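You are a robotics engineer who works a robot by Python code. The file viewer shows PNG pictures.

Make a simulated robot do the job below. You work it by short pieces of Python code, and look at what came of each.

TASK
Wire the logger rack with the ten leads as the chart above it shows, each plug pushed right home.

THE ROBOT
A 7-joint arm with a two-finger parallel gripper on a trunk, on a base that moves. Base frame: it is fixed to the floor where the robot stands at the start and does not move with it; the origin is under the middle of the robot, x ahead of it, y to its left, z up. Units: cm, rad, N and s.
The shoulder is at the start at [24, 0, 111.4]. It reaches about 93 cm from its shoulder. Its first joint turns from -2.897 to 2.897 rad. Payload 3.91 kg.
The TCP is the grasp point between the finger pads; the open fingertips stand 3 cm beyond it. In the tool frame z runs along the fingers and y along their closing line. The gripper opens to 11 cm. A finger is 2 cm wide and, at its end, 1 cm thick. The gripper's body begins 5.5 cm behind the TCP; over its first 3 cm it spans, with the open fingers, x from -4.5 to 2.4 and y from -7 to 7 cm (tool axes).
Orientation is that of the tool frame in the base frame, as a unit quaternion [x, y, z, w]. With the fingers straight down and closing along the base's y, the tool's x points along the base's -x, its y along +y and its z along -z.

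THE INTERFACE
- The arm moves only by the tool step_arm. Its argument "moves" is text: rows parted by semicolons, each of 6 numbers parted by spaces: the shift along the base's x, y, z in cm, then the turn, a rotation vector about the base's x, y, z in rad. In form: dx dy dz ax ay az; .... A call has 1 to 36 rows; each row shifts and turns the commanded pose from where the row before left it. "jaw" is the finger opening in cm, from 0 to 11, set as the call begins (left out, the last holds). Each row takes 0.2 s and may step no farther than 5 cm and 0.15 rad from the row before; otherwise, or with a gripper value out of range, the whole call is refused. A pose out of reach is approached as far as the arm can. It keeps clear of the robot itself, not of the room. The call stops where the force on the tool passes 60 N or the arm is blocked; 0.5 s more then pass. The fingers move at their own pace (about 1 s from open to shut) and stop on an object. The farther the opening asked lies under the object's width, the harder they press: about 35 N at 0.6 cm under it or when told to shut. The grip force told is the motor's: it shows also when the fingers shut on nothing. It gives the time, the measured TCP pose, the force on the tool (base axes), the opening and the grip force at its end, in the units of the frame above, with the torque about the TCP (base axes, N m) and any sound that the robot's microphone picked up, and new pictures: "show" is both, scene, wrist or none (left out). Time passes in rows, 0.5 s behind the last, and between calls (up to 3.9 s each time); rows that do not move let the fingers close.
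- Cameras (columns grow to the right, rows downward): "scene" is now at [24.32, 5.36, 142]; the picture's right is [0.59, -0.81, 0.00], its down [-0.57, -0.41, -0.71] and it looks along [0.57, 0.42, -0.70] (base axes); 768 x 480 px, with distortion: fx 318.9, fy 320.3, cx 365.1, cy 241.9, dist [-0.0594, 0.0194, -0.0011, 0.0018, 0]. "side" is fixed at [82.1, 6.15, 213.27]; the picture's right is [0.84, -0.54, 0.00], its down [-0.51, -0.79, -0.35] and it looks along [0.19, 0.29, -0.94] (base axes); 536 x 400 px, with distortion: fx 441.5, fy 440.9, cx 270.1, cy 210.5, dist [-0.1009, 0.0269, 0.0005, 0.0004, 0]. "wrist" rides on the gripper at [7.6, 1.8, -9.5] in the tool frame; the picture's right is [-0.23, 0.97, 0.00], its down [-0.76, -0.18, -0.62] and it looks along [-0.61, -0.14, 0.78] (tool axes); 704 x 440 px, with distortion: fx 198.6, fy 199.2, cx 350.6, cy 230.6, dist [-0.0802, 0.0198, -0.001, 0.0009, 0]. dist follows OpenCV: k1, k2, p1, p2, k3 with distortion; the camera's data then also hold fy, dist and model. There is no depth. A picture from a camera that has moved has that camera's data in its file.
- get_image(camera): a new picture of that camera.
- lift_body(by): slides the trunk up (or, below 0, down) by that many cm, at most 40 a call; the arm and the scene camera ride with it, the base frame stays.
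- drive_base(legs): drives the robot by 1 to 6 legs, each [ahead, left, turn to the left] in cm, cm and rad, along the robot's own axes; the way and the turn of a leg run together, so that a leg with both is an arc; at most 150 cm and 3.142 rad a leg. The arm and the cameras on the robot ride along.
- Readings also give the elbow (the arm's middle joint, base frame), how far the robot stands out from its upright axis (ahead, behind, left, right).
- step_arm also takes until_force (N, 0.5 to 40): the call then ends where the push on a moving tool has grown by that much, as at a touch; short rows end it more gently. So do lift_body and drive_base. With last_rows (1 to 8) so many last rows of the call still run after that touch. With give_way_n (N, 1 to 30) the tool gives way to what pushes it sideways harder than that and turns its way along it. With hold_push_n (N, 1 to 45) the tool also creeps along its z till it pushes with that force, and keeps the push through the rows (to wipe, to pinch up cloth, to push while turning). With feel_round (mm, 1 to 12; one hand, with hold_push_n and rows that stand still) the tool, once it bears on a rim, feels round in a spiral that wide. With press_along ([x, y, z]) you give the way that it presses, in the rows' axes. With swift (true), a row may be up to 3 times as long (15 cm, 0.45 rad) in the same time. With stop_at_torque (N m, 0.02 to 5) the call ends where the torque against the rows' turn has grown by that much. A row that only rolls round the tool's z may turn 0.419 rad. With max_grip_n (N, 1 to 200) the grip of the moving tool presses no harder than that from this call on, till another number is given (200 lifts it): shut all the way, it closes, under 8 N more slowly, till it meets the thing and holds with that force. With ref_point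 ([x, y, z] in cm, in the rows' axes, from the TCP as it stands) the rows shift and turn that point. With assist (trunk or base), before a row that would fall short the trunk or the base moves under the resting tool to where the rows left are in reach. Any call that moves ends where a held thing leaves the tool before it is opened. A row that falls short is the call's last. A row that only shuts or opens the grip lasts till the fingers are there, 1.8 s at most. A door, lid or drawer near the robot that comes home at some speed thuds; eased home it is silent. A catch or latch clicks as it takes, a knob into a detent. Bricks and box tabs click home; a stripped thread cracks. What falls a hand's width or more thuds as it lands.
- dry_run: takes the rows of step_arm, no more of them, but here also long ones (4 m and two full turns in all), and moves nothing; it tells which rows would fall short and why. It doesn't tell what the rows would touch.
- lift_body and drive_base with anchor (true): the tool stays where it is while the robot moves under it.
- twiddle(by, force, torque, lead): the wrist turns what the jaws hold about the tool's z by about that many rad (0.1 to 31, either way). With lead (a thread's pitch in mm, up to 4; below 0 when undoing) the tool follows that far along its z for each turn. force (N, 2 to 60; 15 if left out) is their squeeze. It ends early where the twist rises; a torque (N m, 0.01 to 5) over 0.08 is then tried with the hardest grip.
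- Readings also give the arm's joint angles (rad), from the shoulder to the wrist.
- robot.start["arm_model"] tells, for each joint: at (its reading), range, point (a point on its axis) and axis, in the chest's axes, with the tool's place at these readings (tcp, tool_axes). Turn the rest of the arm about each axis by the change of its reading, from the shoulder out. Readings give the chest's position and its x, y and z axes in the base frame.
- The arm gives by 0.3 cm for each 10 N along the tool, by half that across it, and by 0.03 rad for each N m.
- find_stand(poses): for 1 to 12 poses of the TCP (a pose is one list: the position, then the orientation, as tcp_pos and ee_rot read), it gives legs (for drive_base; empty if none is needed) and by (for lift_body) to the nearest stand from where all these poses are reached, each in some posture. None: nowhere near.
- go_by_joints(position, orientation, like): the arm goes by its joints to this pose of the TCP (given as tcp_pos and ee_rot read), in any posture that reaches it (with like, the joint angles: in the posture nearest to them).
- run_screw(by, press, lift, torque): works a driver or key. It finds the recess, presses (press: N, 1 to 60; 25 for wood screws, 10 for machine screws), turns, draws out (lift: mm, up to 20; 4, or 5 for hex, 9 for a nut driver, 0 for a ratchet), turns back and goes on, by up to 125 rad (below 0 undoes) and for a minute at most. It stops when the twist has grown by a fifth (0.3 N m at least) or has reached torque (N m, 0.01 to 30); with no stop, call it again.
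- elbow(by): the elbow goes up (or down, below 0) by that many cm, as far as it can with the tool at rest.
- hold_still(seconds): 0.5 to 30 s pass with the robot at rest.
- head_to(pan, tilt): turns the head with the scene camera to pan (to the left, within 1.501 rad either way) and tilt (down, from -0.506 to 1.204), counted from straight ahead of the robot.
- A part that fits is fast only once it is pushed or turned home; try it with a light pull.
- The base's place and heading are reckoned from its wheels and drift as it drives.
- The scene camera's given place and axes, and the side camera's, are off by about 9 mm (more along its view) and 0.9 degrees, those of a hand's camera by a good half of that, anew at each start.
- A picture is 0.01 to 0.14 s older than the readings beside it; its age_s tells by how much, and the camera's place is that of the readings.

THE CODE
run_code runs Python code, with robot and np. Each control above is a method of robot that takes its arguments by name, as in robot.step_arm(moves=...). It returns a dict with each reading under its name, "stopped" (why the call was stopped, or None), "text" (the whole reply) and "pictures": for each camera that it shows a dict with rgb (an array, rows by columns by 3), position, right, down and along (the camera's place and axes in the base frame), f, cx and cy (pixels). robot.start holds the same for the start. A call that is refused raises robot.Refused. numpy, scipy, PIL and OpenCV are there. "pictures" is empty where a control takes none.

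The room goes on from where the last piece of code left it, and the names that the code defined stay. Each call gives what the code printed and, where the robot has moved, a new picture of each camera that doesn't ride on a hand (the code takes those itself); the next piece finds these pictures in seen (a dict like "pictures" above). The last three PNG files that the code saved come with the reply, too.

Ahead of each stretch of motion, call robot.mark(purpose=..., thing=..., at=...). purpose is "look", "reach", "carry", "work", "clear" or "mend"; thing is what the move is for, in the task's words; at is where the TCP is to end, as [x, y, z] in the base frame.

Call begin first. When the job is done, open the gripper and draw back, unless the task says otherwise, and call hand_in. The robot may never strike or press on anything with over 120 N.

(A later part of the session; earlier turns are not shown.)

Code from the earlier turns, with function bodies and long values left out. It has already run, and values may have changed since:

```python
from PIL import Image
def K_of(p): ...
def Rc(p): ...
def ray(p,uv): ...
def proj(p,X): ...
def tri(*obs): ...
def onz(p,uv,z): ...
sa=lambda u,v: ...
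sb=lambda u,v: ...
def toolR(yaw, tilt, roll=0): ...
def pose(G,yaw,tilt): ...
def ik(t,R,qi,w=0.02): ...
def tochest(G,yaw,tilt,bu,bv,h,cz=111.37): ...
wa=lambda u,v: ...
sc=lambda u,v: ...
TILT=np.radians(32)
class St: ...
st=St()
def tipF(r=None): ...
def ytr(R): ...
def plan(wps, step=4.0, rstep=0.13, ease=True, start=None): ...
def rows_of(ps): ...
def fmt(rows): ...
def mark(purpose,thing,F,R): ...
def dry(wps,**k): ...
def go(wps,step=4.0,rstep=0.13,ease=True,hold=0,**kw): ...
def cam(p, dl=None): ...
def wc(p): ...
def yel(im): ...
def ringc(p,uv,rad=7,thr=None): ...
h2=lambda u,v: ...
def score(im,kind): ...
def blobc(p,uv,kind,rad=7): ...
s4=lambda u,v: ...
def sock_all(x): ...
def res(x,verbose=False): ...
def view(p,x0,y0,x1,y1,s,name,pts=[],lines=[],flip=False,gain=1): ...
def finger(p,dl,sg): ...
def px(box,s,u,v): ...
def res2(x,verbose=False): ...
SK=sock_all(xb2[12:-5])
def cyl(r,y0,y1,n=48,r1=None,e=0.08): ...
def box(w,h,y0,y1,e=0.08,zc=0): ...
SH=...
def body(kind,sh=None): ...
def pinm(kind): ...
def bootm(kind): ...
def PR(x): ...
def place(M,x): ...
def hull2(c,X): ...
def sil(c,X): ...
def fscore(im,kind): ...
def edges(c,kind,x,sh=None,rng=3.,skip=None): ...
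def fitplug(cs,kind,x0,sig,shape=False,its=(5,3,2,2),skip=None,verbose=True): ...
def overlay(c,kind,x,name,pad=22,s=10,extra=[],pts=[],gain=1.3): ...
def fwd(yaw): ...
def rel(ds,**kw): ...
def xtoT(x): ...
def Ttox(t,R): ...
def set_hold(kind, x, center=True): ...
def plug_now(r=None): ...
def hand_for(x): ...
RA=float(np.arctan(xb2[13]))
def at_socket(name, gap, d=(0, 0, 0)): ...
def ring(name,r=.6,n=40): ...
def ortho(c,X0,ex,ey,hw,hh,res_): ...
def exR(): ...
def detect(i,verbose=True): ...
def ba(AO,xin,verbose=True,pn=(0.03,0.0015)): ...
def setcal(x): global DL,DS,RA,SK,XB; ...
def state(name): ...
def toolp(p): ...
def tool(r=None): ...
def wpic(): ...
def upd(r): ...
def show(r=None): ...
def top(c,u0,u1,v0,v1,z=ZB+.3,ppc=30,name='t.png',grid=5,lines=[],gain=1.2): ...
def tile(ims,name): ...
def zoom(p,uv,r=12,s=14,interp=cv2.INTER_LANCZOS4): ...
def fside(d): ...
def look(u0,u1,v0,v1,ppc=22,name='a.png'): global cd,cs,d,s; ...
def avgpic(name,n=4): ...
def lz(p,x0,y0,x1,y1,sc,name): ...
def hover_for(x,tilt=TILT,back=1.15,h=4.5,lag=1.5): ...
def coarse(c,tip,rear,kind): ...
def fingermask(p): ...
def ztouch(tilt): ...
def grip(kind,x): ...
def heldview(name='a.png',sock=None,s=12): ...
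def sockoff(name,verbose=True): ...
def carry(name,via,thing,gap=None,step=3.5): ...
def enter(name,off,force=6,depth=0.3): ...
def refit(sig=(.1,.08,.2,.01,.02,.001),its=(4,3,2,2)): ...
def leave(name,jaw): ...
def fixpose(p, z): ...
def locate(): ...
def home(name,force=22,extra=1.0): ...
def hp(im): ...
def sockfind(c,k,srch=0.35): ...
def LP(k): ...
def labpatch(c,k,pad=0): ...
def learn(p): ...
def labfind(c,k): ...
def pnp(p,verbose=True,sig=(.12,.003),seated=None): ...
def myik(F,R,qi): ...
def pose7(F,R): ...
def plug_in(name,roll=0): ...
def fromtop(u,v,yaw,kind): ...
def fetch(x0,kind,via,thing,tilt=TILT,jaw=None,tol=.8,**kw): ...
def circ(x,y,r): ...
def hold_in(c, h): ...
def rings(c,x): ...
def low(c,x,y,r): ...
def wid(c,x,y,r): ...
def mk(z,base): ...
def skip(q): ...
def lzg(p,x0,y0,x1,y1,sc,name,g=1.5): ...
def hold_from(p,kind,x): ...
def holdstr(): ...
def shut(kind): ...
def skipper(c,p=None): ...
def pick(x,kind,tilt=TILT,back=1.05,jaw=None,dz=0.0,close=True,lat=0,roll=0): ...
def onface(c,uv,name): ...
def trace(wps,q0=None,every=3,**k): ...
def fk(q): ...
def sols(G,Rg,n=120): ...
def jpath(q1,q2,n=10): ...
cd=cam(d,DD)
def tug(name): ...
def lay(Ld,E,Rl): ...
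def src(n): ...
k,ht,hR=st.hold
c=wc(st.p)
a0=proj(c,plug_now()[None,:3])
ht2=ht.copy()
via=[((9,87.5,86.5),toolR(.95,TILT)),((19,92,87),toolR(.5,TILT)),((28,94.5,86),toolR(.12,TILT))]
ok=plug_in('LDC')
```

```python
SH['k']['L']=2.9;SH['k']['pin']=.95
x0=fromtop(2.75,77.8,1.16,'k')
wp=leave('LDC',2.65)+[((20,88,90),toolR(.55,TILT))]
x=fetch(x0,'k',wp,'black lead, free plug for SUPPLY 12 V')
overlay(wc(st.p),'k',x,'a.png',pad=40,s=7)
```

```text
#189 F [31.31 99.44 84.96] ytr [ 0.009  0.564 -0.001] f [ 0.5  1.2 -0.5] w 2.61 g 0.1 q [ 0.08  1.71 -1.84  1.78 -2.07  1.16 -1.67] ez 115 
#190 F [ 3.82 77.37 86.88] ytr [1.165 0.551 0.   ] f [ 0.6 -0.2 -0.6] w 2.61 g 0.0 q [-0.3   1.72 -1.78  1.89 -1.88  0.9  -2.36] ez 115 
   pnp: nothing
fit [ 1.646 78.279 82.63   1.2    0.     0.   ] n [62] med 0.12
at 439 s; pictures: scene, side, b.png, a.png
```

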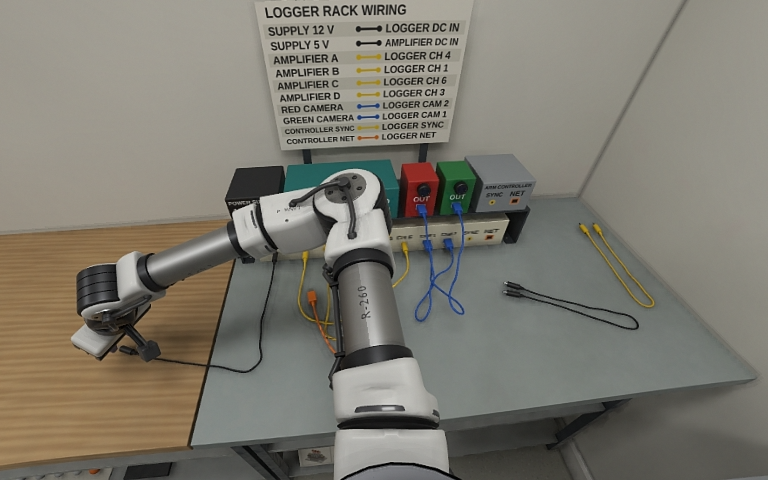

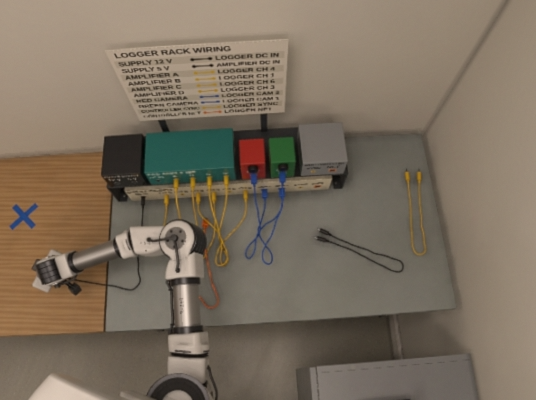

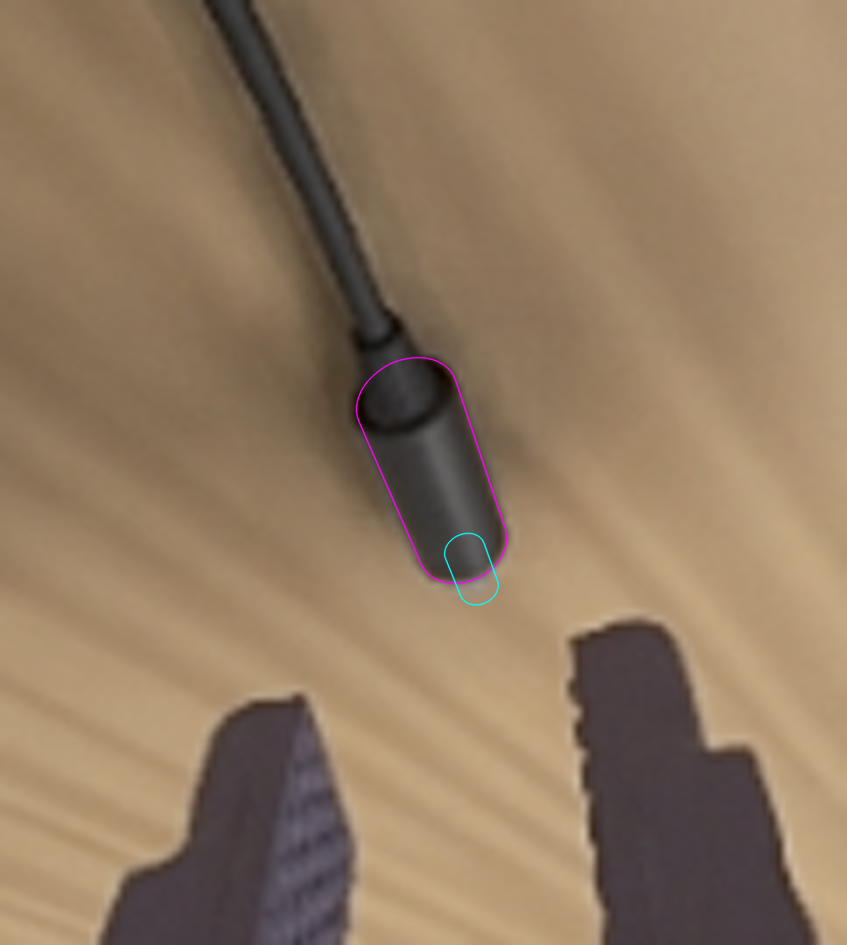

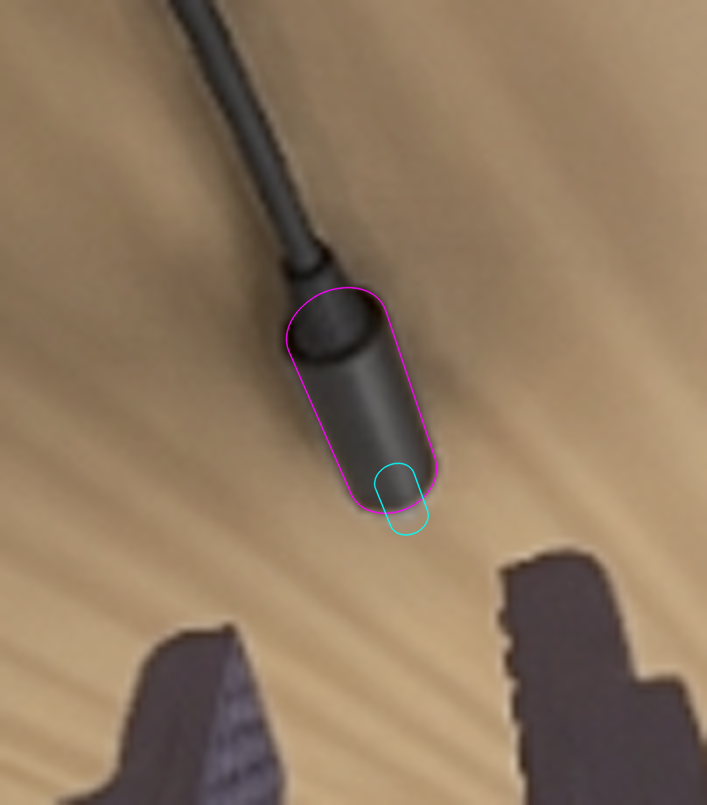

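```python
def latfix(v=.1):
    k,ht,hR=st.hold;ht=ht.copy();ht[1]=-v;st.hold=(k,ht,hR)
pick(x,'k');latfix()
if abs(st.r.get('opening',st.r.get('jaw',1.14))-1.14)<.15 or True:
    via=[((5,79.5,88),toolR(1.1,TILT)),((13,87,94),toolR(.65,TILT)),((23,93,96.5),toolR(.15,TILT))]
    print(dry(via+[hand_for(at_socket('12V',2))]))
    carry('12V',via,'black lead, SUPPLY 12 V')
    locate();state('12V');heldview('a.png','12V')
    lzg(st.p,200,100,520,400,3,'b.png')
```

```text
#191 F [ 2.69 77.93 82.57] ytr [1.192 0.559 0.003] f [ 0.4 -1.1  2.7] w 2.61 g 0.0 q [-0.33  1.65 -1.85  1.83 -1.95  0.84 -2.38] ez 113 
fit [ 1.512 78.298 82.67   1.221  0.    -0.   ] n [54] med 0.2
#192 F [ 2.58 78.04 82.49] ytr [ 1.195  0.561 -0.001] f [0.7 0.5 3. ] w 1.17 g 34.9 q [-0.33  1.65 -1.85  1.83 -1.96  0.83 -2.39] ez 113 
   hold [0.   1.23 0.1 ]
every row is in reach
#193 F [26.62 97.31 96.21] ytr [0.012 0.555 0.005] f [-0.1 -0.5 -0.1] w 1.17 g 35.2 q [ 0.01  1.92 -1.72  1.78 -1.82  1.25 -1.69] ez 122 
   plug-socket: du 0.076 gap 2.000 dz -0.231 ang [ 0.003 -0.004  0.005]
   pnp ADC adc* c* d* red* ldc* ch1* CH2 ch3* ch4* CH5 [-0.07  0.03  0.07] sd [0.03 0.04 0.03] res 0.38
   plug-socket: du 0.003 gap 1.967 dz -0.158 ang [ 0.004 -0.003  0.004]
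at 445 s; pictures: scene, side, a.png, b.png
```

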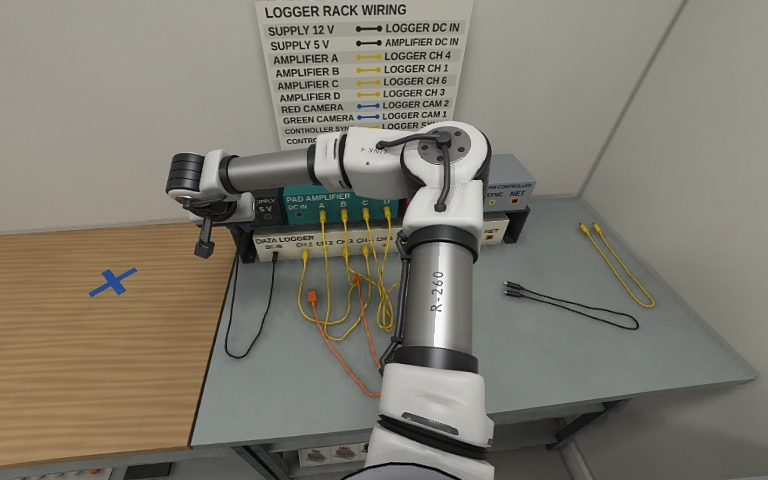

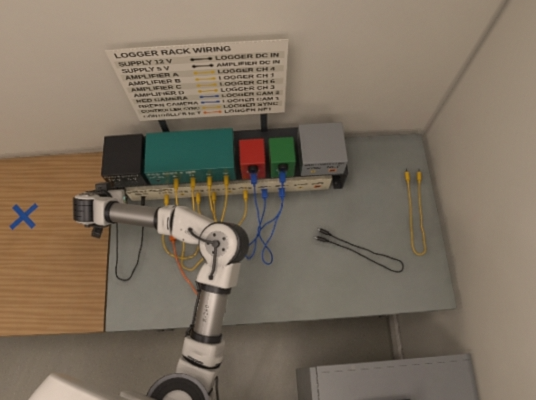

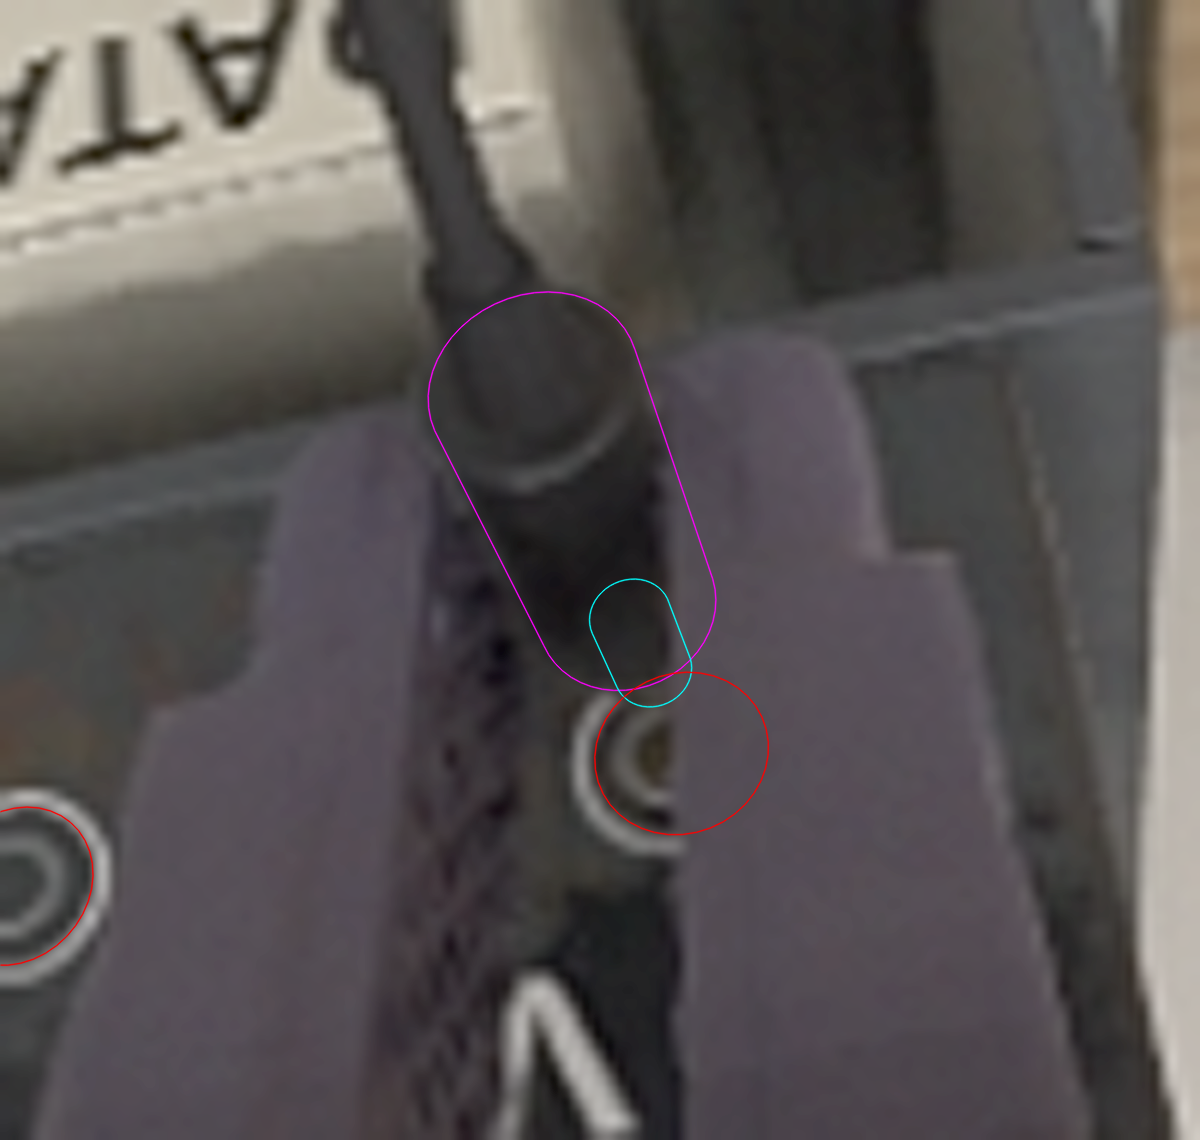

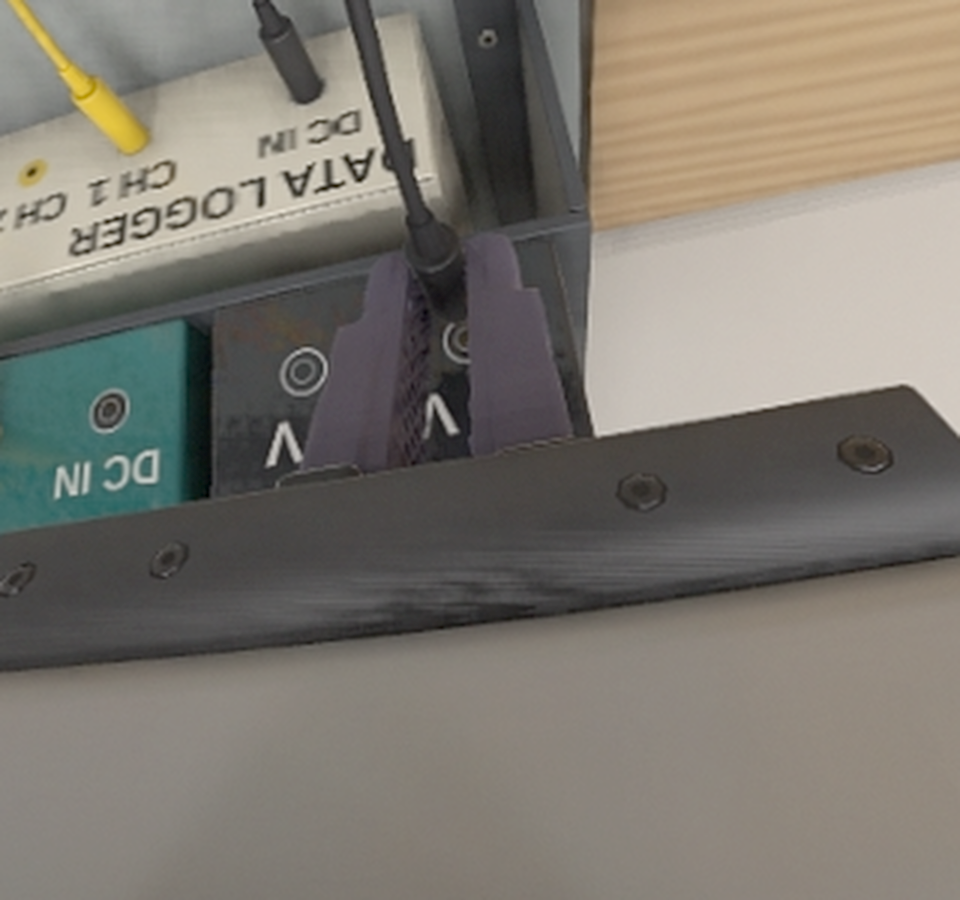

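```python
ok=plug_in('12V');print(ok)
heldview('a.png','12V')
```

```text
plug-socket: du 0.003 gap 1.967 dz -0.158 ang [ 0.004 -0.003  0.004]
#194 F [26.51 98.08 96.45] ytr [0.015 0.555 0.003] f [ 0.2 -0.5 -0.7] w 1.17 g 35.5 q [ 0.01  1.92 -1.72  1.75 -1.81  1.25 -1.71] ez 123 
   pnp 5V ADC adc* c* d* ldc* ch1* CH2 ch3* ch4* CH5 [ 0.05 -0.07  0.03] sd [0.02 0.04 0.03] res 0.41
   plug-socket: du 0.009 gap 1.308 dz 0.031 ang [ 0.006 -0.002  0.005]
#195 F [26.65 98.89 96.4 ] ytr [ 0.011  0.552 -0.001] f [1.  0.5 0. ] w 1.17 g 35.0 q [-0.    1.91 -1.72  1.72 -1.8   1.24 -1.74] ez 122 ['stopped in row 8: the force on the tool changed by as much a']
   pnp 5V 5v* ADC adc* c* d* ldc* ch1* CH2 ch3* ch4* CH5 [-0.05 -0.02  0.02] sd [0.02 0.04 0.02] res 0.45
   plug-socket: du 0.073 gap 0.442 dz -0.031 ang [ 0.003 -0.008  0.   ]
   plug-socket: du 0.073 gap 0.442 dz -0.031 ang [ 0.003 -0.008  0.   ]
#196 F [26.62 99.55 96.42] ytr [ 0.01   0.539 -0.005] f [  5.2 -20.2  -2.8] w 1.17 g 35.0 q [-0.02  1.9  -1.73  1.68 -1.79  1.25 -1.76] ez 122 ['heard: snap']
#197 F [26.67 99.49 96.39] ytr [ 0.009  0.556 -0.003] f [ 2.6 -1.1 -2.2] w 1.17 g 34.3 q [-0.01  1.91 -1.73  1.7  -1.81  1.24 -1.74] ez 122 
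   pnp 5v* adc* c* d* ldc* ch1* CH2 ch3* ch4* CH5 [-0.11  0.    0.01] sd [0.02 0.04 0.03] res 0.12
   plug-socket: du 0.034 gap -0.180 dz -0.042 ang [-0.001 -0.003 -0.004]
    12V ['heard: snap'] pull -1.1 gap -0.18
False
at 451 s; pictures: scene, side, a.png
```

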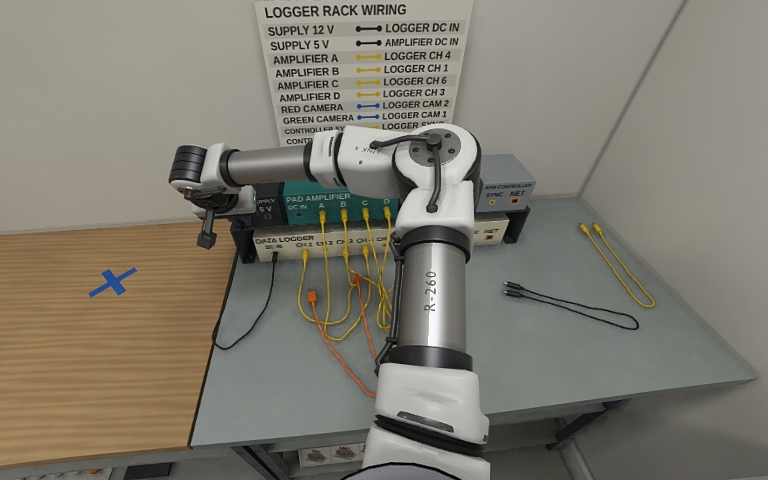

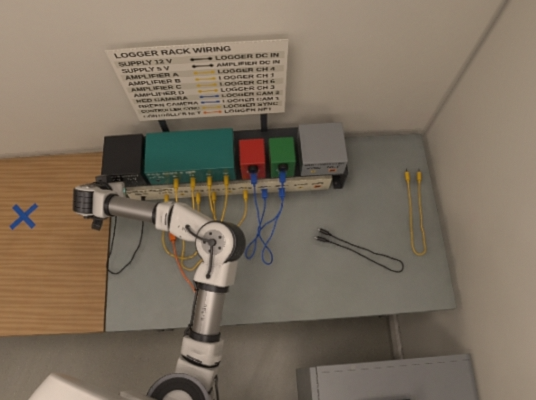

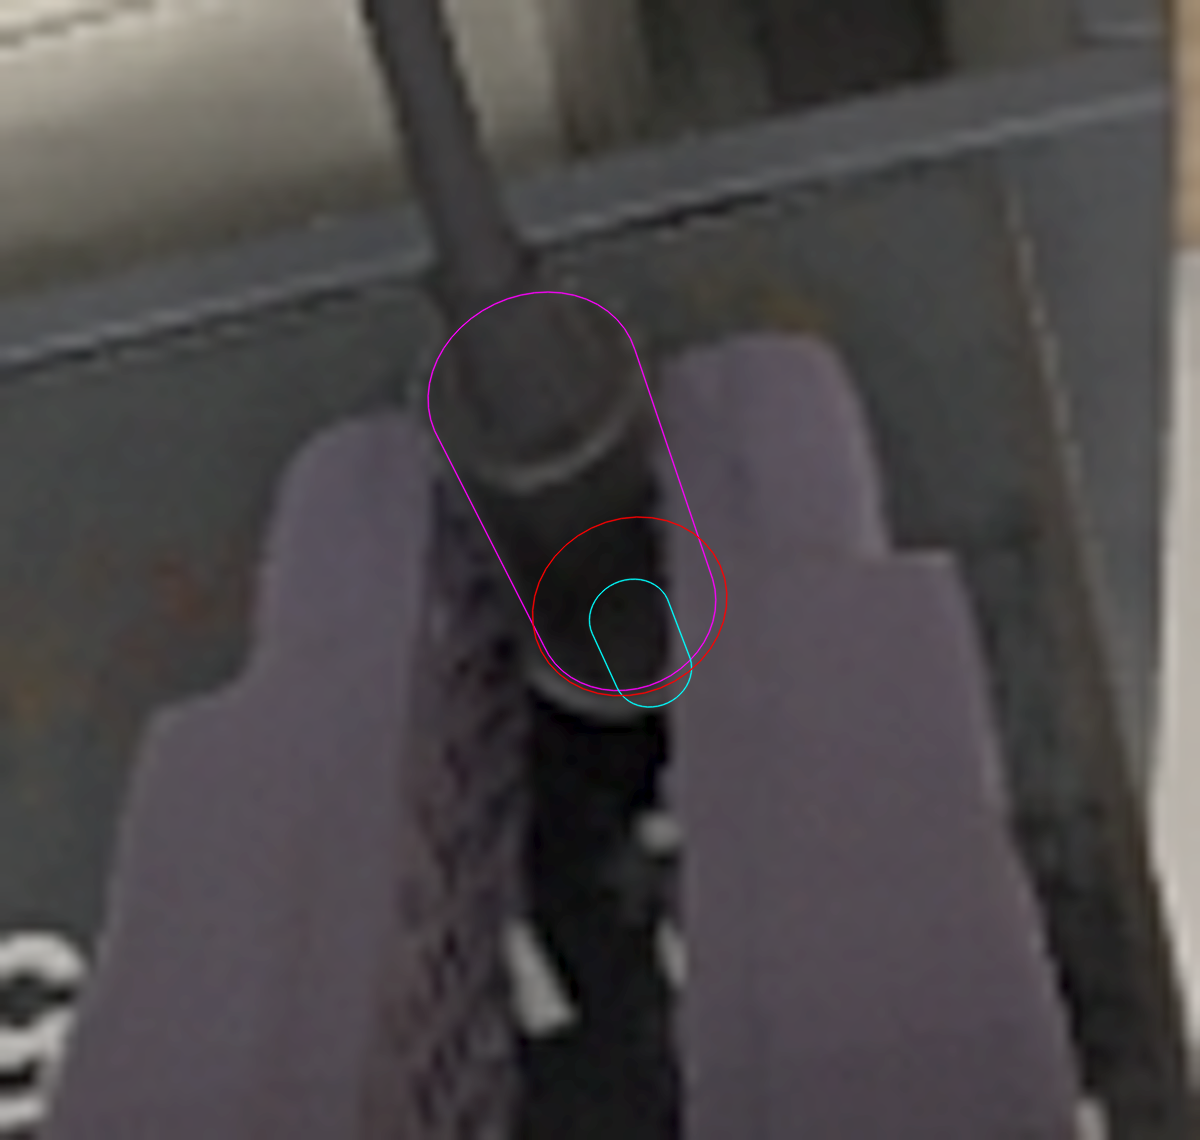

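```python
def pullmore(name,d=.12):
    rel([-d*fwd(RA),[0,0,0],[0,0,0]]);locate();return state(name)
pullmore('12V',.13)
look(80,125,62,108,24,'a.png')
top(cd,80,125,62,108,ppc=20,name='b.png')
```

```text
#198 F [26.67 99.56 96.42] ytr [ 0.009  0.559 -0.004] f [ 1.9  3.9 -2.2] w 1.17 g 34.8 q [-0.01  1.91 -1.73  1.7  -1.82  1.24 -1.74] ez 122 
   pnp 5v* ADC adc* c* d* ldc* ch1* CH2 ch3* ch4* CH5 [-0.1  -0.08 -0.02] sd [0.02 0.04 0.02] res 0.52
   plug-socket: du 0.045 gap -0.174 dz -0.036 ang [-0.001  0.002 -0.003]
at 452 s; pictures: scene, side, a.png, b.png
```

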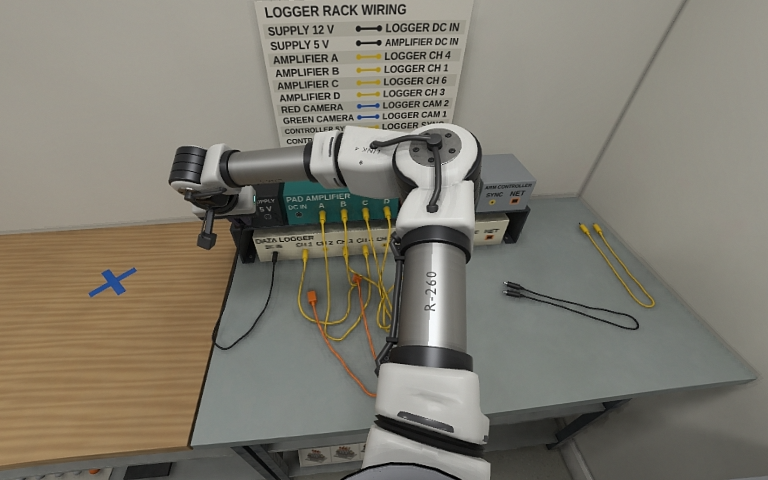

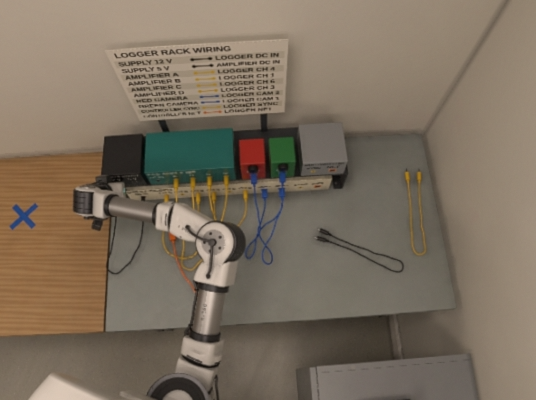

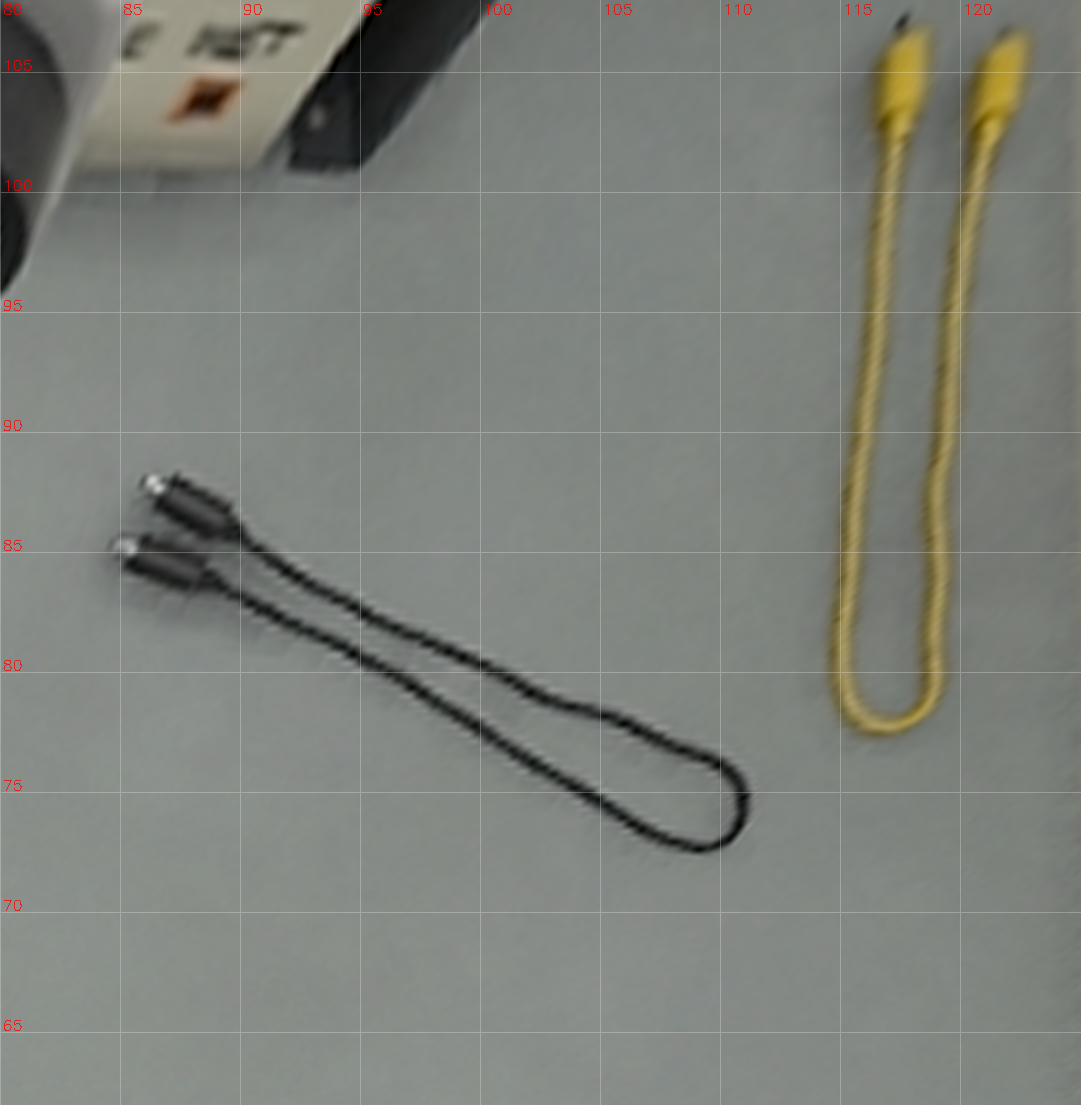

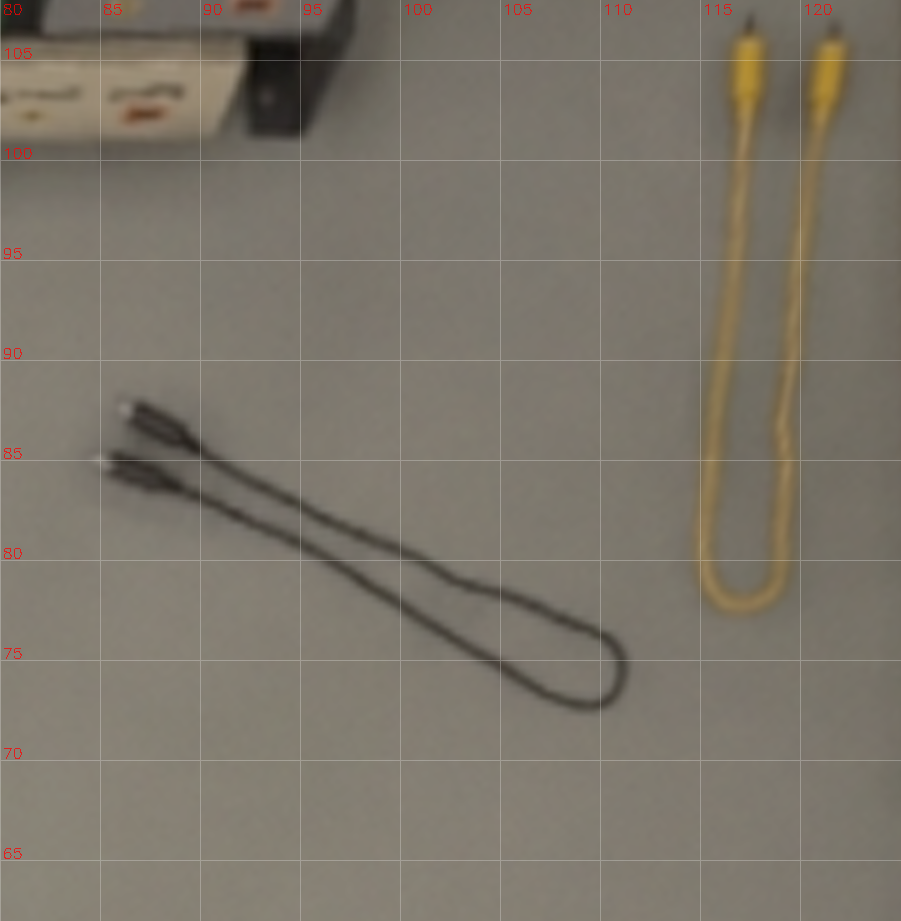

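```python
st.seated['12V']='k'
q0=np.array(st.r['joint angles'])
for yaw in (-.45,-.7,-.9,-1.1):
    Rg=toolR(yaw,np.radians(10));G=np.array([110.7,73.5,82.2])
    wp=[((27,91,100),toolR(0,TILT)),((45,82,104),toolR(-.3,.4)),((100,75,98),toolR(yaw,.2)),(G+[0,0,5],Rg),(G,Rg)]
    print(yaw,dry(wp));q=trace(wp,every=100);print(np.round(q,2))
for n in ['LSYNC','LNET','SYNC','NET']:
    q,e=myik(SK[n]-[0,1.1,0],toolR(.01,TILT),[1.,1.7,-1.7,1.7,-1.7,1.2,-2.6]);print(n,np.round(q,2),round(e,2))
print(robot.start['arm_model'])
```

```text
-0.45 would fall short: row 24, 25, 26, 27 (row 24: joint 7 at its end (1 is at the shoulder); short by 3.4 cm and 0.0 rad; another posture of the arm reaches the last pose; with assist the robot looks for a place from which the rows are in reach)
0 [26.6 99.5 96.4] 0.01 [-0.01  1.91 -1.73  1.71 -1.82  1.24 -1.73] 0.0
24 [104.8  74.3  93.1] -0.45 [ 1.34  1.63 -1.51  1.37 -1.57  1.45 -3.  ] 1.1
25 [107.6  73.9  90.4] -0.45 [ 1.32  1.64 -1.59  1.31 -1.57  1.36 -3.  ] 2.26
26 [110.1  73.6  87.5] -0.45 [ 1.3   1.64 -1.68  1.26 -1.57  1.28 -3.  ] 3.28
27 [110.7  73.5  83.9] -0.45 [ 1.29  1.62 -1.76  1.23 -1.57  1.2  -3.  ] 3.49
28 [110.7  73.5  82.2] -0.45 [ 1.28  1.61 -1.79  1.23 -1.57  1.16 -3.  ] 3.47
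[ 1.28  1.61 -1.79  1.23 -1.57  1.16 -3.  ]
-0.7 every row is in reach
0 [26.6 99.5 96.4] 0.01 [-0.01  1.91 -1.73  1.71 -1.82  1.24 -1.73] 0.0
[ 1.23  1.5  -1.61  1.06 -1.64  1.33 -3.  ]
-0.9 every row is in reach
0 [26.6 99.5 96.4] 0.01 [-0.01  1.91 -1.73  1.71 -1.82  1.24 -1.73] 0.0
[ 1.23  1.51 -1.64  1.08 -1.66  1.32 -2.77]
-1.1 every row is in reach
0 [26.6 99.5 96.4] 0.01 [-0.01  1.91 -1.73  1.71 -1.82  1.24 -1.73] 0.0
[ 1.21  1.53 -1.66  1.08 -1.66  1.32 -2.55]
LSYNC [ 0.95  1.53 -1.67  1.52 -1.72  0.92 -2.93] 0.0
LNET [ 0.94  1.63 -1.8   1.41 -1.57  0.79 -3.  ] 1.13
SYNC [ 0.96  1.66 -1.53  1.46 -1.57  1.07 -3.  ] 0.54
NET [ 0.97  1.69 -1.58  1.38 -1.57  1.01 -3.  ] 2.64
{'at': [1.44758, 1.67395, -1.19991, 2.00661, -1.31196, 1.85808, -2.52567], 'range': [[-2.86234, 2.86234], [-1.15192, 2.16421], [-2.56563, 2.56563], [0.03491, 2.56563], [-2.86234, 2.86234], [-2.00713, 2.00713], [-3.00197, 3.00197]], 'point': [[10.0, 0.0, 10.0], [10.0, 0.0, 0.0], [11.32, -10.66, 1.11], [17.65, -35.0, 4.98], [28.42, -31.55, 9.11], [47.59, -17.99, 16.05], [47.59, -17.99, 9.05]], 'axis': [[0.0, 0.0, -1.0], [-0.9924, -0.1228, 0.0], [0.1222, -0.9872, 0.1029], [-0.3715, 0.0507, 0.927], [0.7827, 0.5541, 0.2834], [-0.5777, 0.8162, 0.0], [0.0, 0.0, -1.0]], 'slides': [False, False, False, False, False, False, False], 'tcp': [47.59, -17.99, -4.45], 'tool_axes': [[-1.0, 0.0, 0.0], [0.0, 1.0, 0.0], [0.0, 0.0, -1.0]]}
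at 452 s; pictures: scene, side
```

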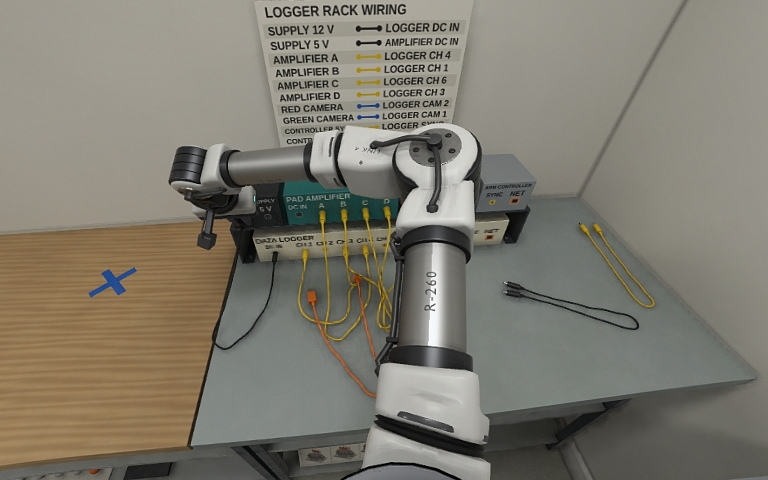

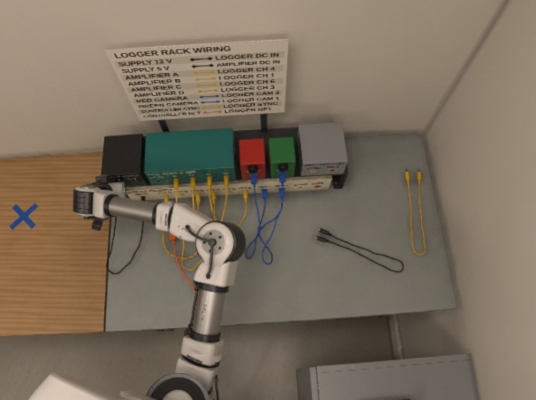

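```python
Rg=toolR(-.85,np.radians(10));G=np.array([110.45,73.1,82.2])
wp=leave('12V',2.4)
mark('reach','second black lead, at its bend',G,Rg)
wp=wp+[((45,82,104),toolR(-.3,.4)),((100,75,96),toolR(-.85,.2)),(G+[0,0,4],Rg)]
print(dry(wp));go(wp,jaw=2.0)
st.p=avgpic('wrist',2)
top(wc(st.p),104,116,68,80,z=82.2,ppc=70,name='a.png',grid=1)
```

```text
#199 F [26.66 99.58 96.42] ytr [ 0.008  0.56  -0.005] f [ 0.6 -0.1 -0.3] w 2.36 g 0.0 q [-0.01  1.91 -1.73  1.7  -1.82  1.24 -1.74] ez 122 
every row is in reach
#200 F [110.27  72.85  86.15] ytr [-0.845  0.174  0.012] f [0.  0.6 0.7] w 1.97 g 0.0 q [ 1.25  1.51 -1.54  1.11 -1.68  1.4  -2.83] ez 110
at 459 s; pictures: scene, side, a.png
```

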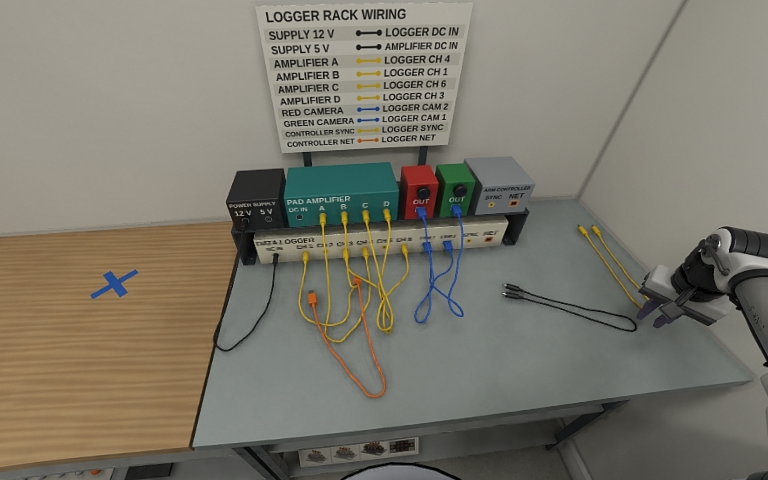

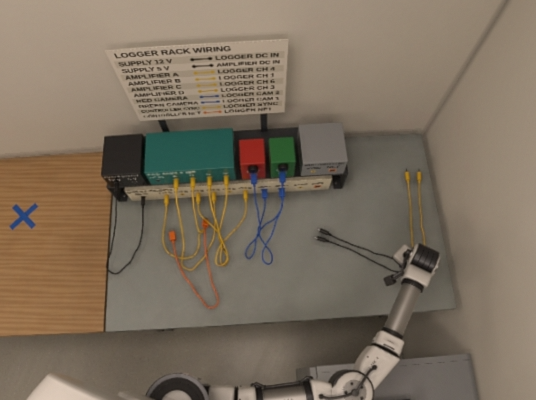

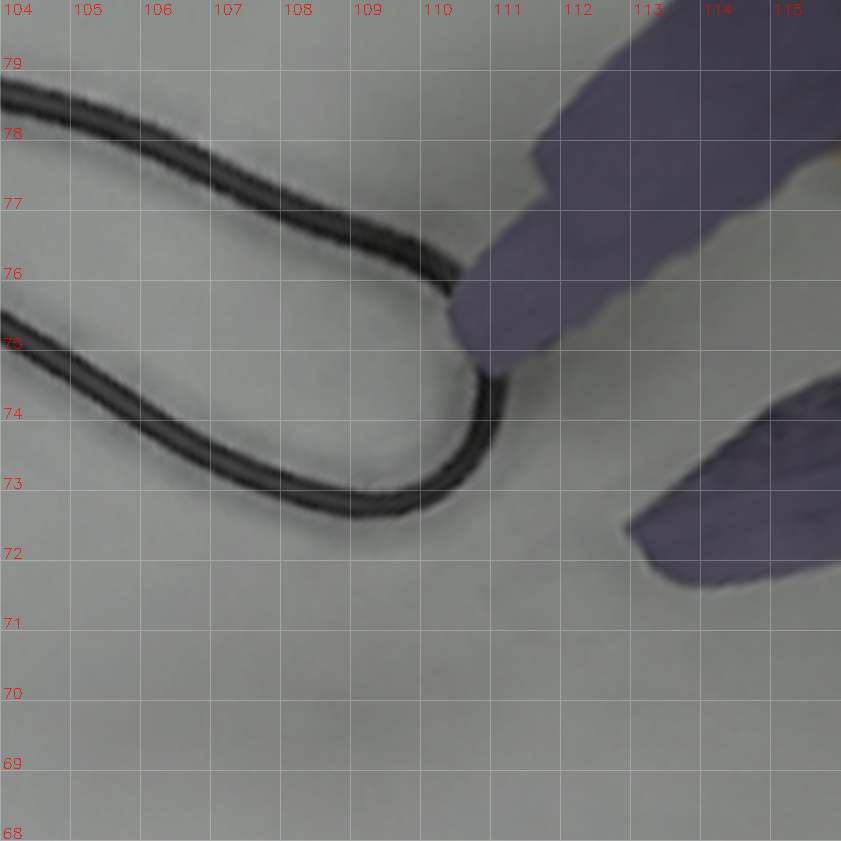

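```python
G=np.array([110.45,73.25,82.15]);mark('reach','second black lead, at its bend',G,Rg)
go([(G+[0,0,1.],Rg),(G+[0,0,-.25],Rg)],step=1.5,until_force=4)
rel([[0,0,0]],jaw=0)
print(st.r['text'][:400])
```

```text
#201 F [110.46  73.22  82.31] ytr [-0.855  0.176 -0.004] f [-0.1 -0.5  0.5] w 1.97 g 0.1 q [ 1.23  1.47 -1.58  1.08 -1.72  1.35 -2.82] ez 108 ['stopped in row 5: the force on the tool changed by as much a']
#202 F [110.45  73.23  82.33] ytr [-0.855  0.176 -0.004] f [0.1 0.2 0.6] w 0.27 g 35.5 q [ 1.24  1.47 -1.58  1.08 -1.72  1.35 -2.82] ez 108 
t: 462.0
tcp_pos: [131.8, 9.21, 85.16]
ee_rot: [-0.101, 0.991, 0.008, 0.087]
contact_force: [0.0, 0.9, 0.6]
mean force: [0.17, 0.11, 0.65]
moment: [0.01, 0.02, -0.01]
width: 0.27
grasp_force: 35.5
joint angles: [1.236, 1.466, -1.581, 1.084, -1.716, 1.349, -2.819]
elbow: [95.46, -6.27, 107.79]
joints allow a turn about the tool's z of: [5.934, -0.175]
trunk travel left (down, up): [-63.0, 5.2]
robo
at 462 s; pictures: scene, side
```

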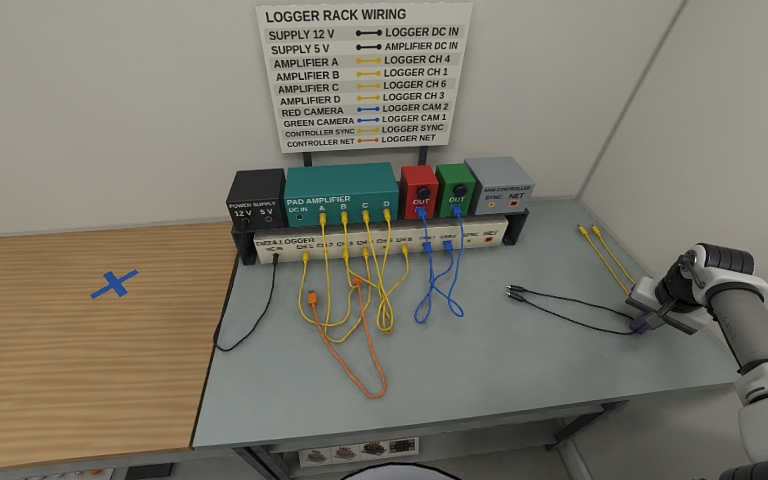

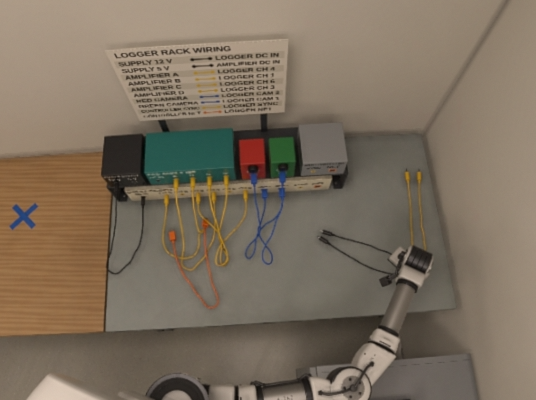

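```python
Rl=toolR(-.42,np.radians(6));Ld=np.array([7,77.5,111.]);E=np.array([32,67,82.6])
wp=[((109,73.5,90),Rg),((101,73,105),toolR(-.85,.15)),((91,71,116.5),toolR(-.8,.1)),((50,69,117),toolR(-.6,.1)),((14,74.5,117),Rl),(Ld+[0,0,4],Rl)]
print(dry(wp,step=4.3),len(plan(wp,step=4.3)))
mark('carry','second black lead',E,Rl)
go(wp,step=4.3)
```

```text
every row is in reach 32
#203 F [  7.27  77.39 114.81] ytr [-0.413  0.106  0.003] f [ 0.3 -0.2 -1. ] w 0.24 g 35.5 q [-0.57  2.04 -1.44  1.28 -1.25  1.84 -1.21] ez 128
at 470 s; pictures: scene, side
```

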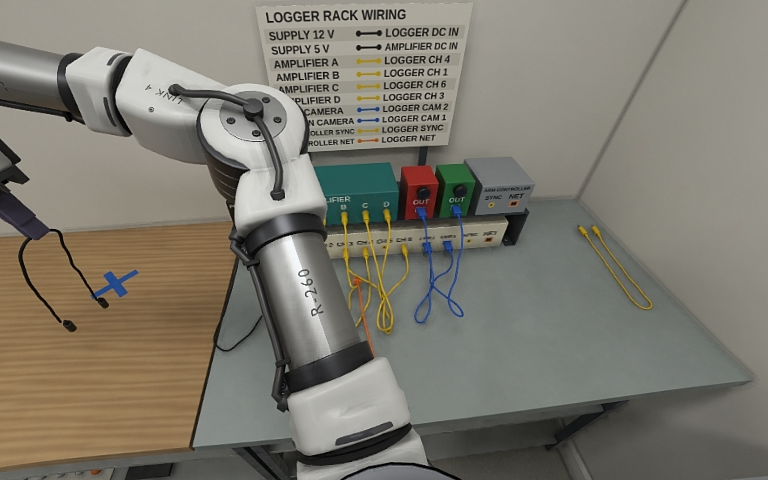

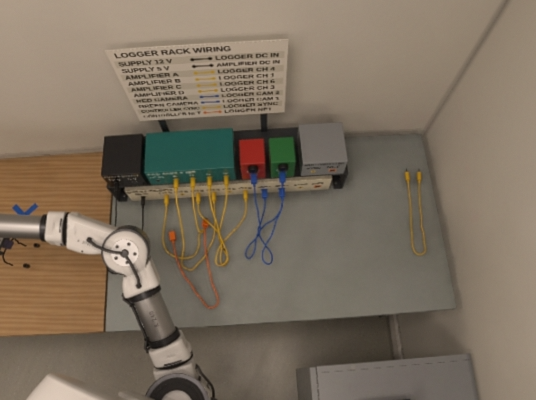

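```python
import dis
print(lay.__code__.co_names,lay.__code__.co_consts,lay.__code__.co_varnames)
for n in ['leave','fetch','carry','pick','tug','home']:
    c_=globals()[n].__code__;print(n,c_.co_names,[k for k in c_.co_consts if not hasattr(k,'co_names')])
a=robot.get_image(camera='scene')['pictures']['scene'];b=robot.get_image(camera='side')['pictures']['side']
Image.fromarray(np.hstack([lzg(a,0,180,160,380,4,None,1),lzg(b,0,180,80,280,8,None,1)])).save('a.png')
```

```text
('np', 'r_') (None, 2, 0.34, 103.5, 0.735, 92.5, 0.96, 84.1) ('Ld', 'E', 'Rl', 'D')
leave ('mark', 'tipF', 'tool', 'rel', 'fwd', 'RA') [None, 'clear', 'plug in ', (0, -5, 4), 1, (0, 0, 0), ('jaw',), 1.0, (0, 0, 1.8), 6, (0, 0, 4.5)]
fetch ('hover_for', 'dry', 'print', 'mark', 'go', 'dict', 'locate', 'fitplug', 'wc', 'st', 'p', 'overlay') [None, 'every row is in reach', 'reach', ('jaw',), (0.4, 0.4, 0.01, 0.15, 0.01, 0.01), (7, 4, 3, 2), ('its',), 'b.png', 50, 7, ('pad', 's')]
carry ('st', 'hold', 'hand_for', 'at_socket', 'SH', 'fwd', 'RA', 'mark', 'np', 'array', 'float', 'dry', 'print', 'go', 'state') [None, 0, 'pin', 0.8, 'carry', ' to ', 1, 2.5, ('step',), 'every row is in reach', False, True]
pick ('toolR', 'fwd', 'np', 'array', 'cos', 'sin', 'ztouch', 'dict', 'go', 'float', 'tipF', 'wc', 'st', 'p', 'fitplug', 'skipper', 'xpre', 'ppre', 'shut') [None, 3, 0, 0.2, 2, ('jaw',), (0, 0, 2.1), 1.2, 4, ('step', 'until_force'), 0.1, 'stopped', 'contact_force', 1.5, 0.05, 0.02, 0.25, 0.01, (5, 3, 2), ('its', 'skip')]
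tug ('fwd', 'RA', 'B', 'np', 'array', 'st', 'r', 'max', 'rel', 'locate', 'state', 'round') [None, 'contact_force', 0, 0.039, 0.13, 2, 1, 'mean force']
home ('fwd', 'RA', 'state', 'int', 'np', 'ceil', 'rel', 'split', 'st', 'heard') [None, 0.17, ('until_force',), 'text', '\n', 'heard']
at 475 s; pictures: a.png
```

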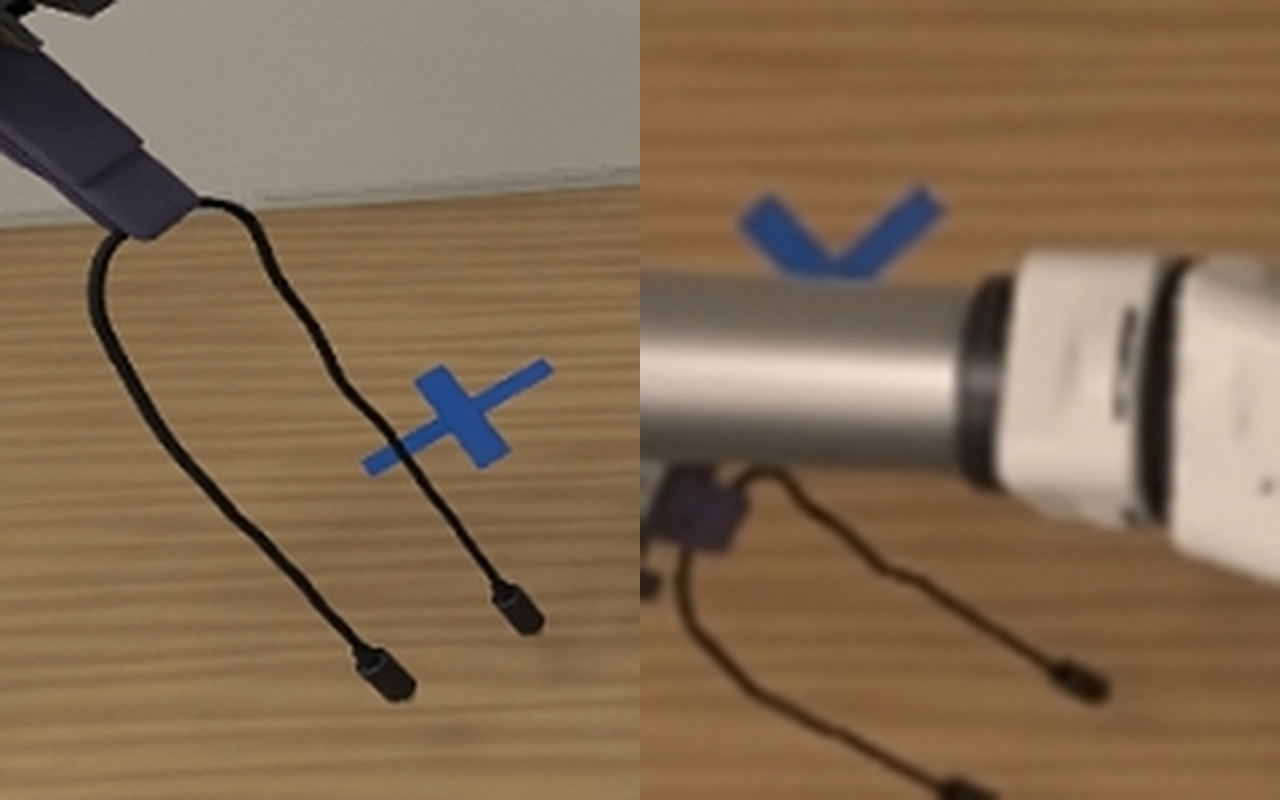

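```python
wp=lay(Ld,E,Rl);print([np.round(w[0],1) for w in wp]);print(dry(wp,step=3))
mark('carry','second black lead',E,Rl)
go(wp,step=3)
mark('clear','second black lead',E,Rl)
rel([[0,0,0]],jaw=2.4)
look(-6,45,58,104,22,'a.png')
```

```text
[array([  7. ,  77.5, 111. ]), array([ 15.5,  73.9, 103.5]), array([25.4, 69.8, 92.5]), array([31. , 67.4, 84.1]), array([32. , 67. , 82.6])]
every row is in reach
#204 F [31.84 66.98 82.52] ytr [-0.422  0.099  0.001] f [-0.4  0.7  0.4] w 0.24 g 35.0 q [ 0.13  1.71 -1.82  2.43 -1.74  1.37 -0.8 ] ez 116 
#205 F [31.85 66.98 82.52] ytr [-0.422  0.099  0.001] f [-0.  -0.  -0.3] w 2.37 g 0.1 q [ 0.13  1.71 -1.82  2.43 -1.74  1.37 -0.8 ] ez 116
at 480 s; pictures: scene, side, a.png
```

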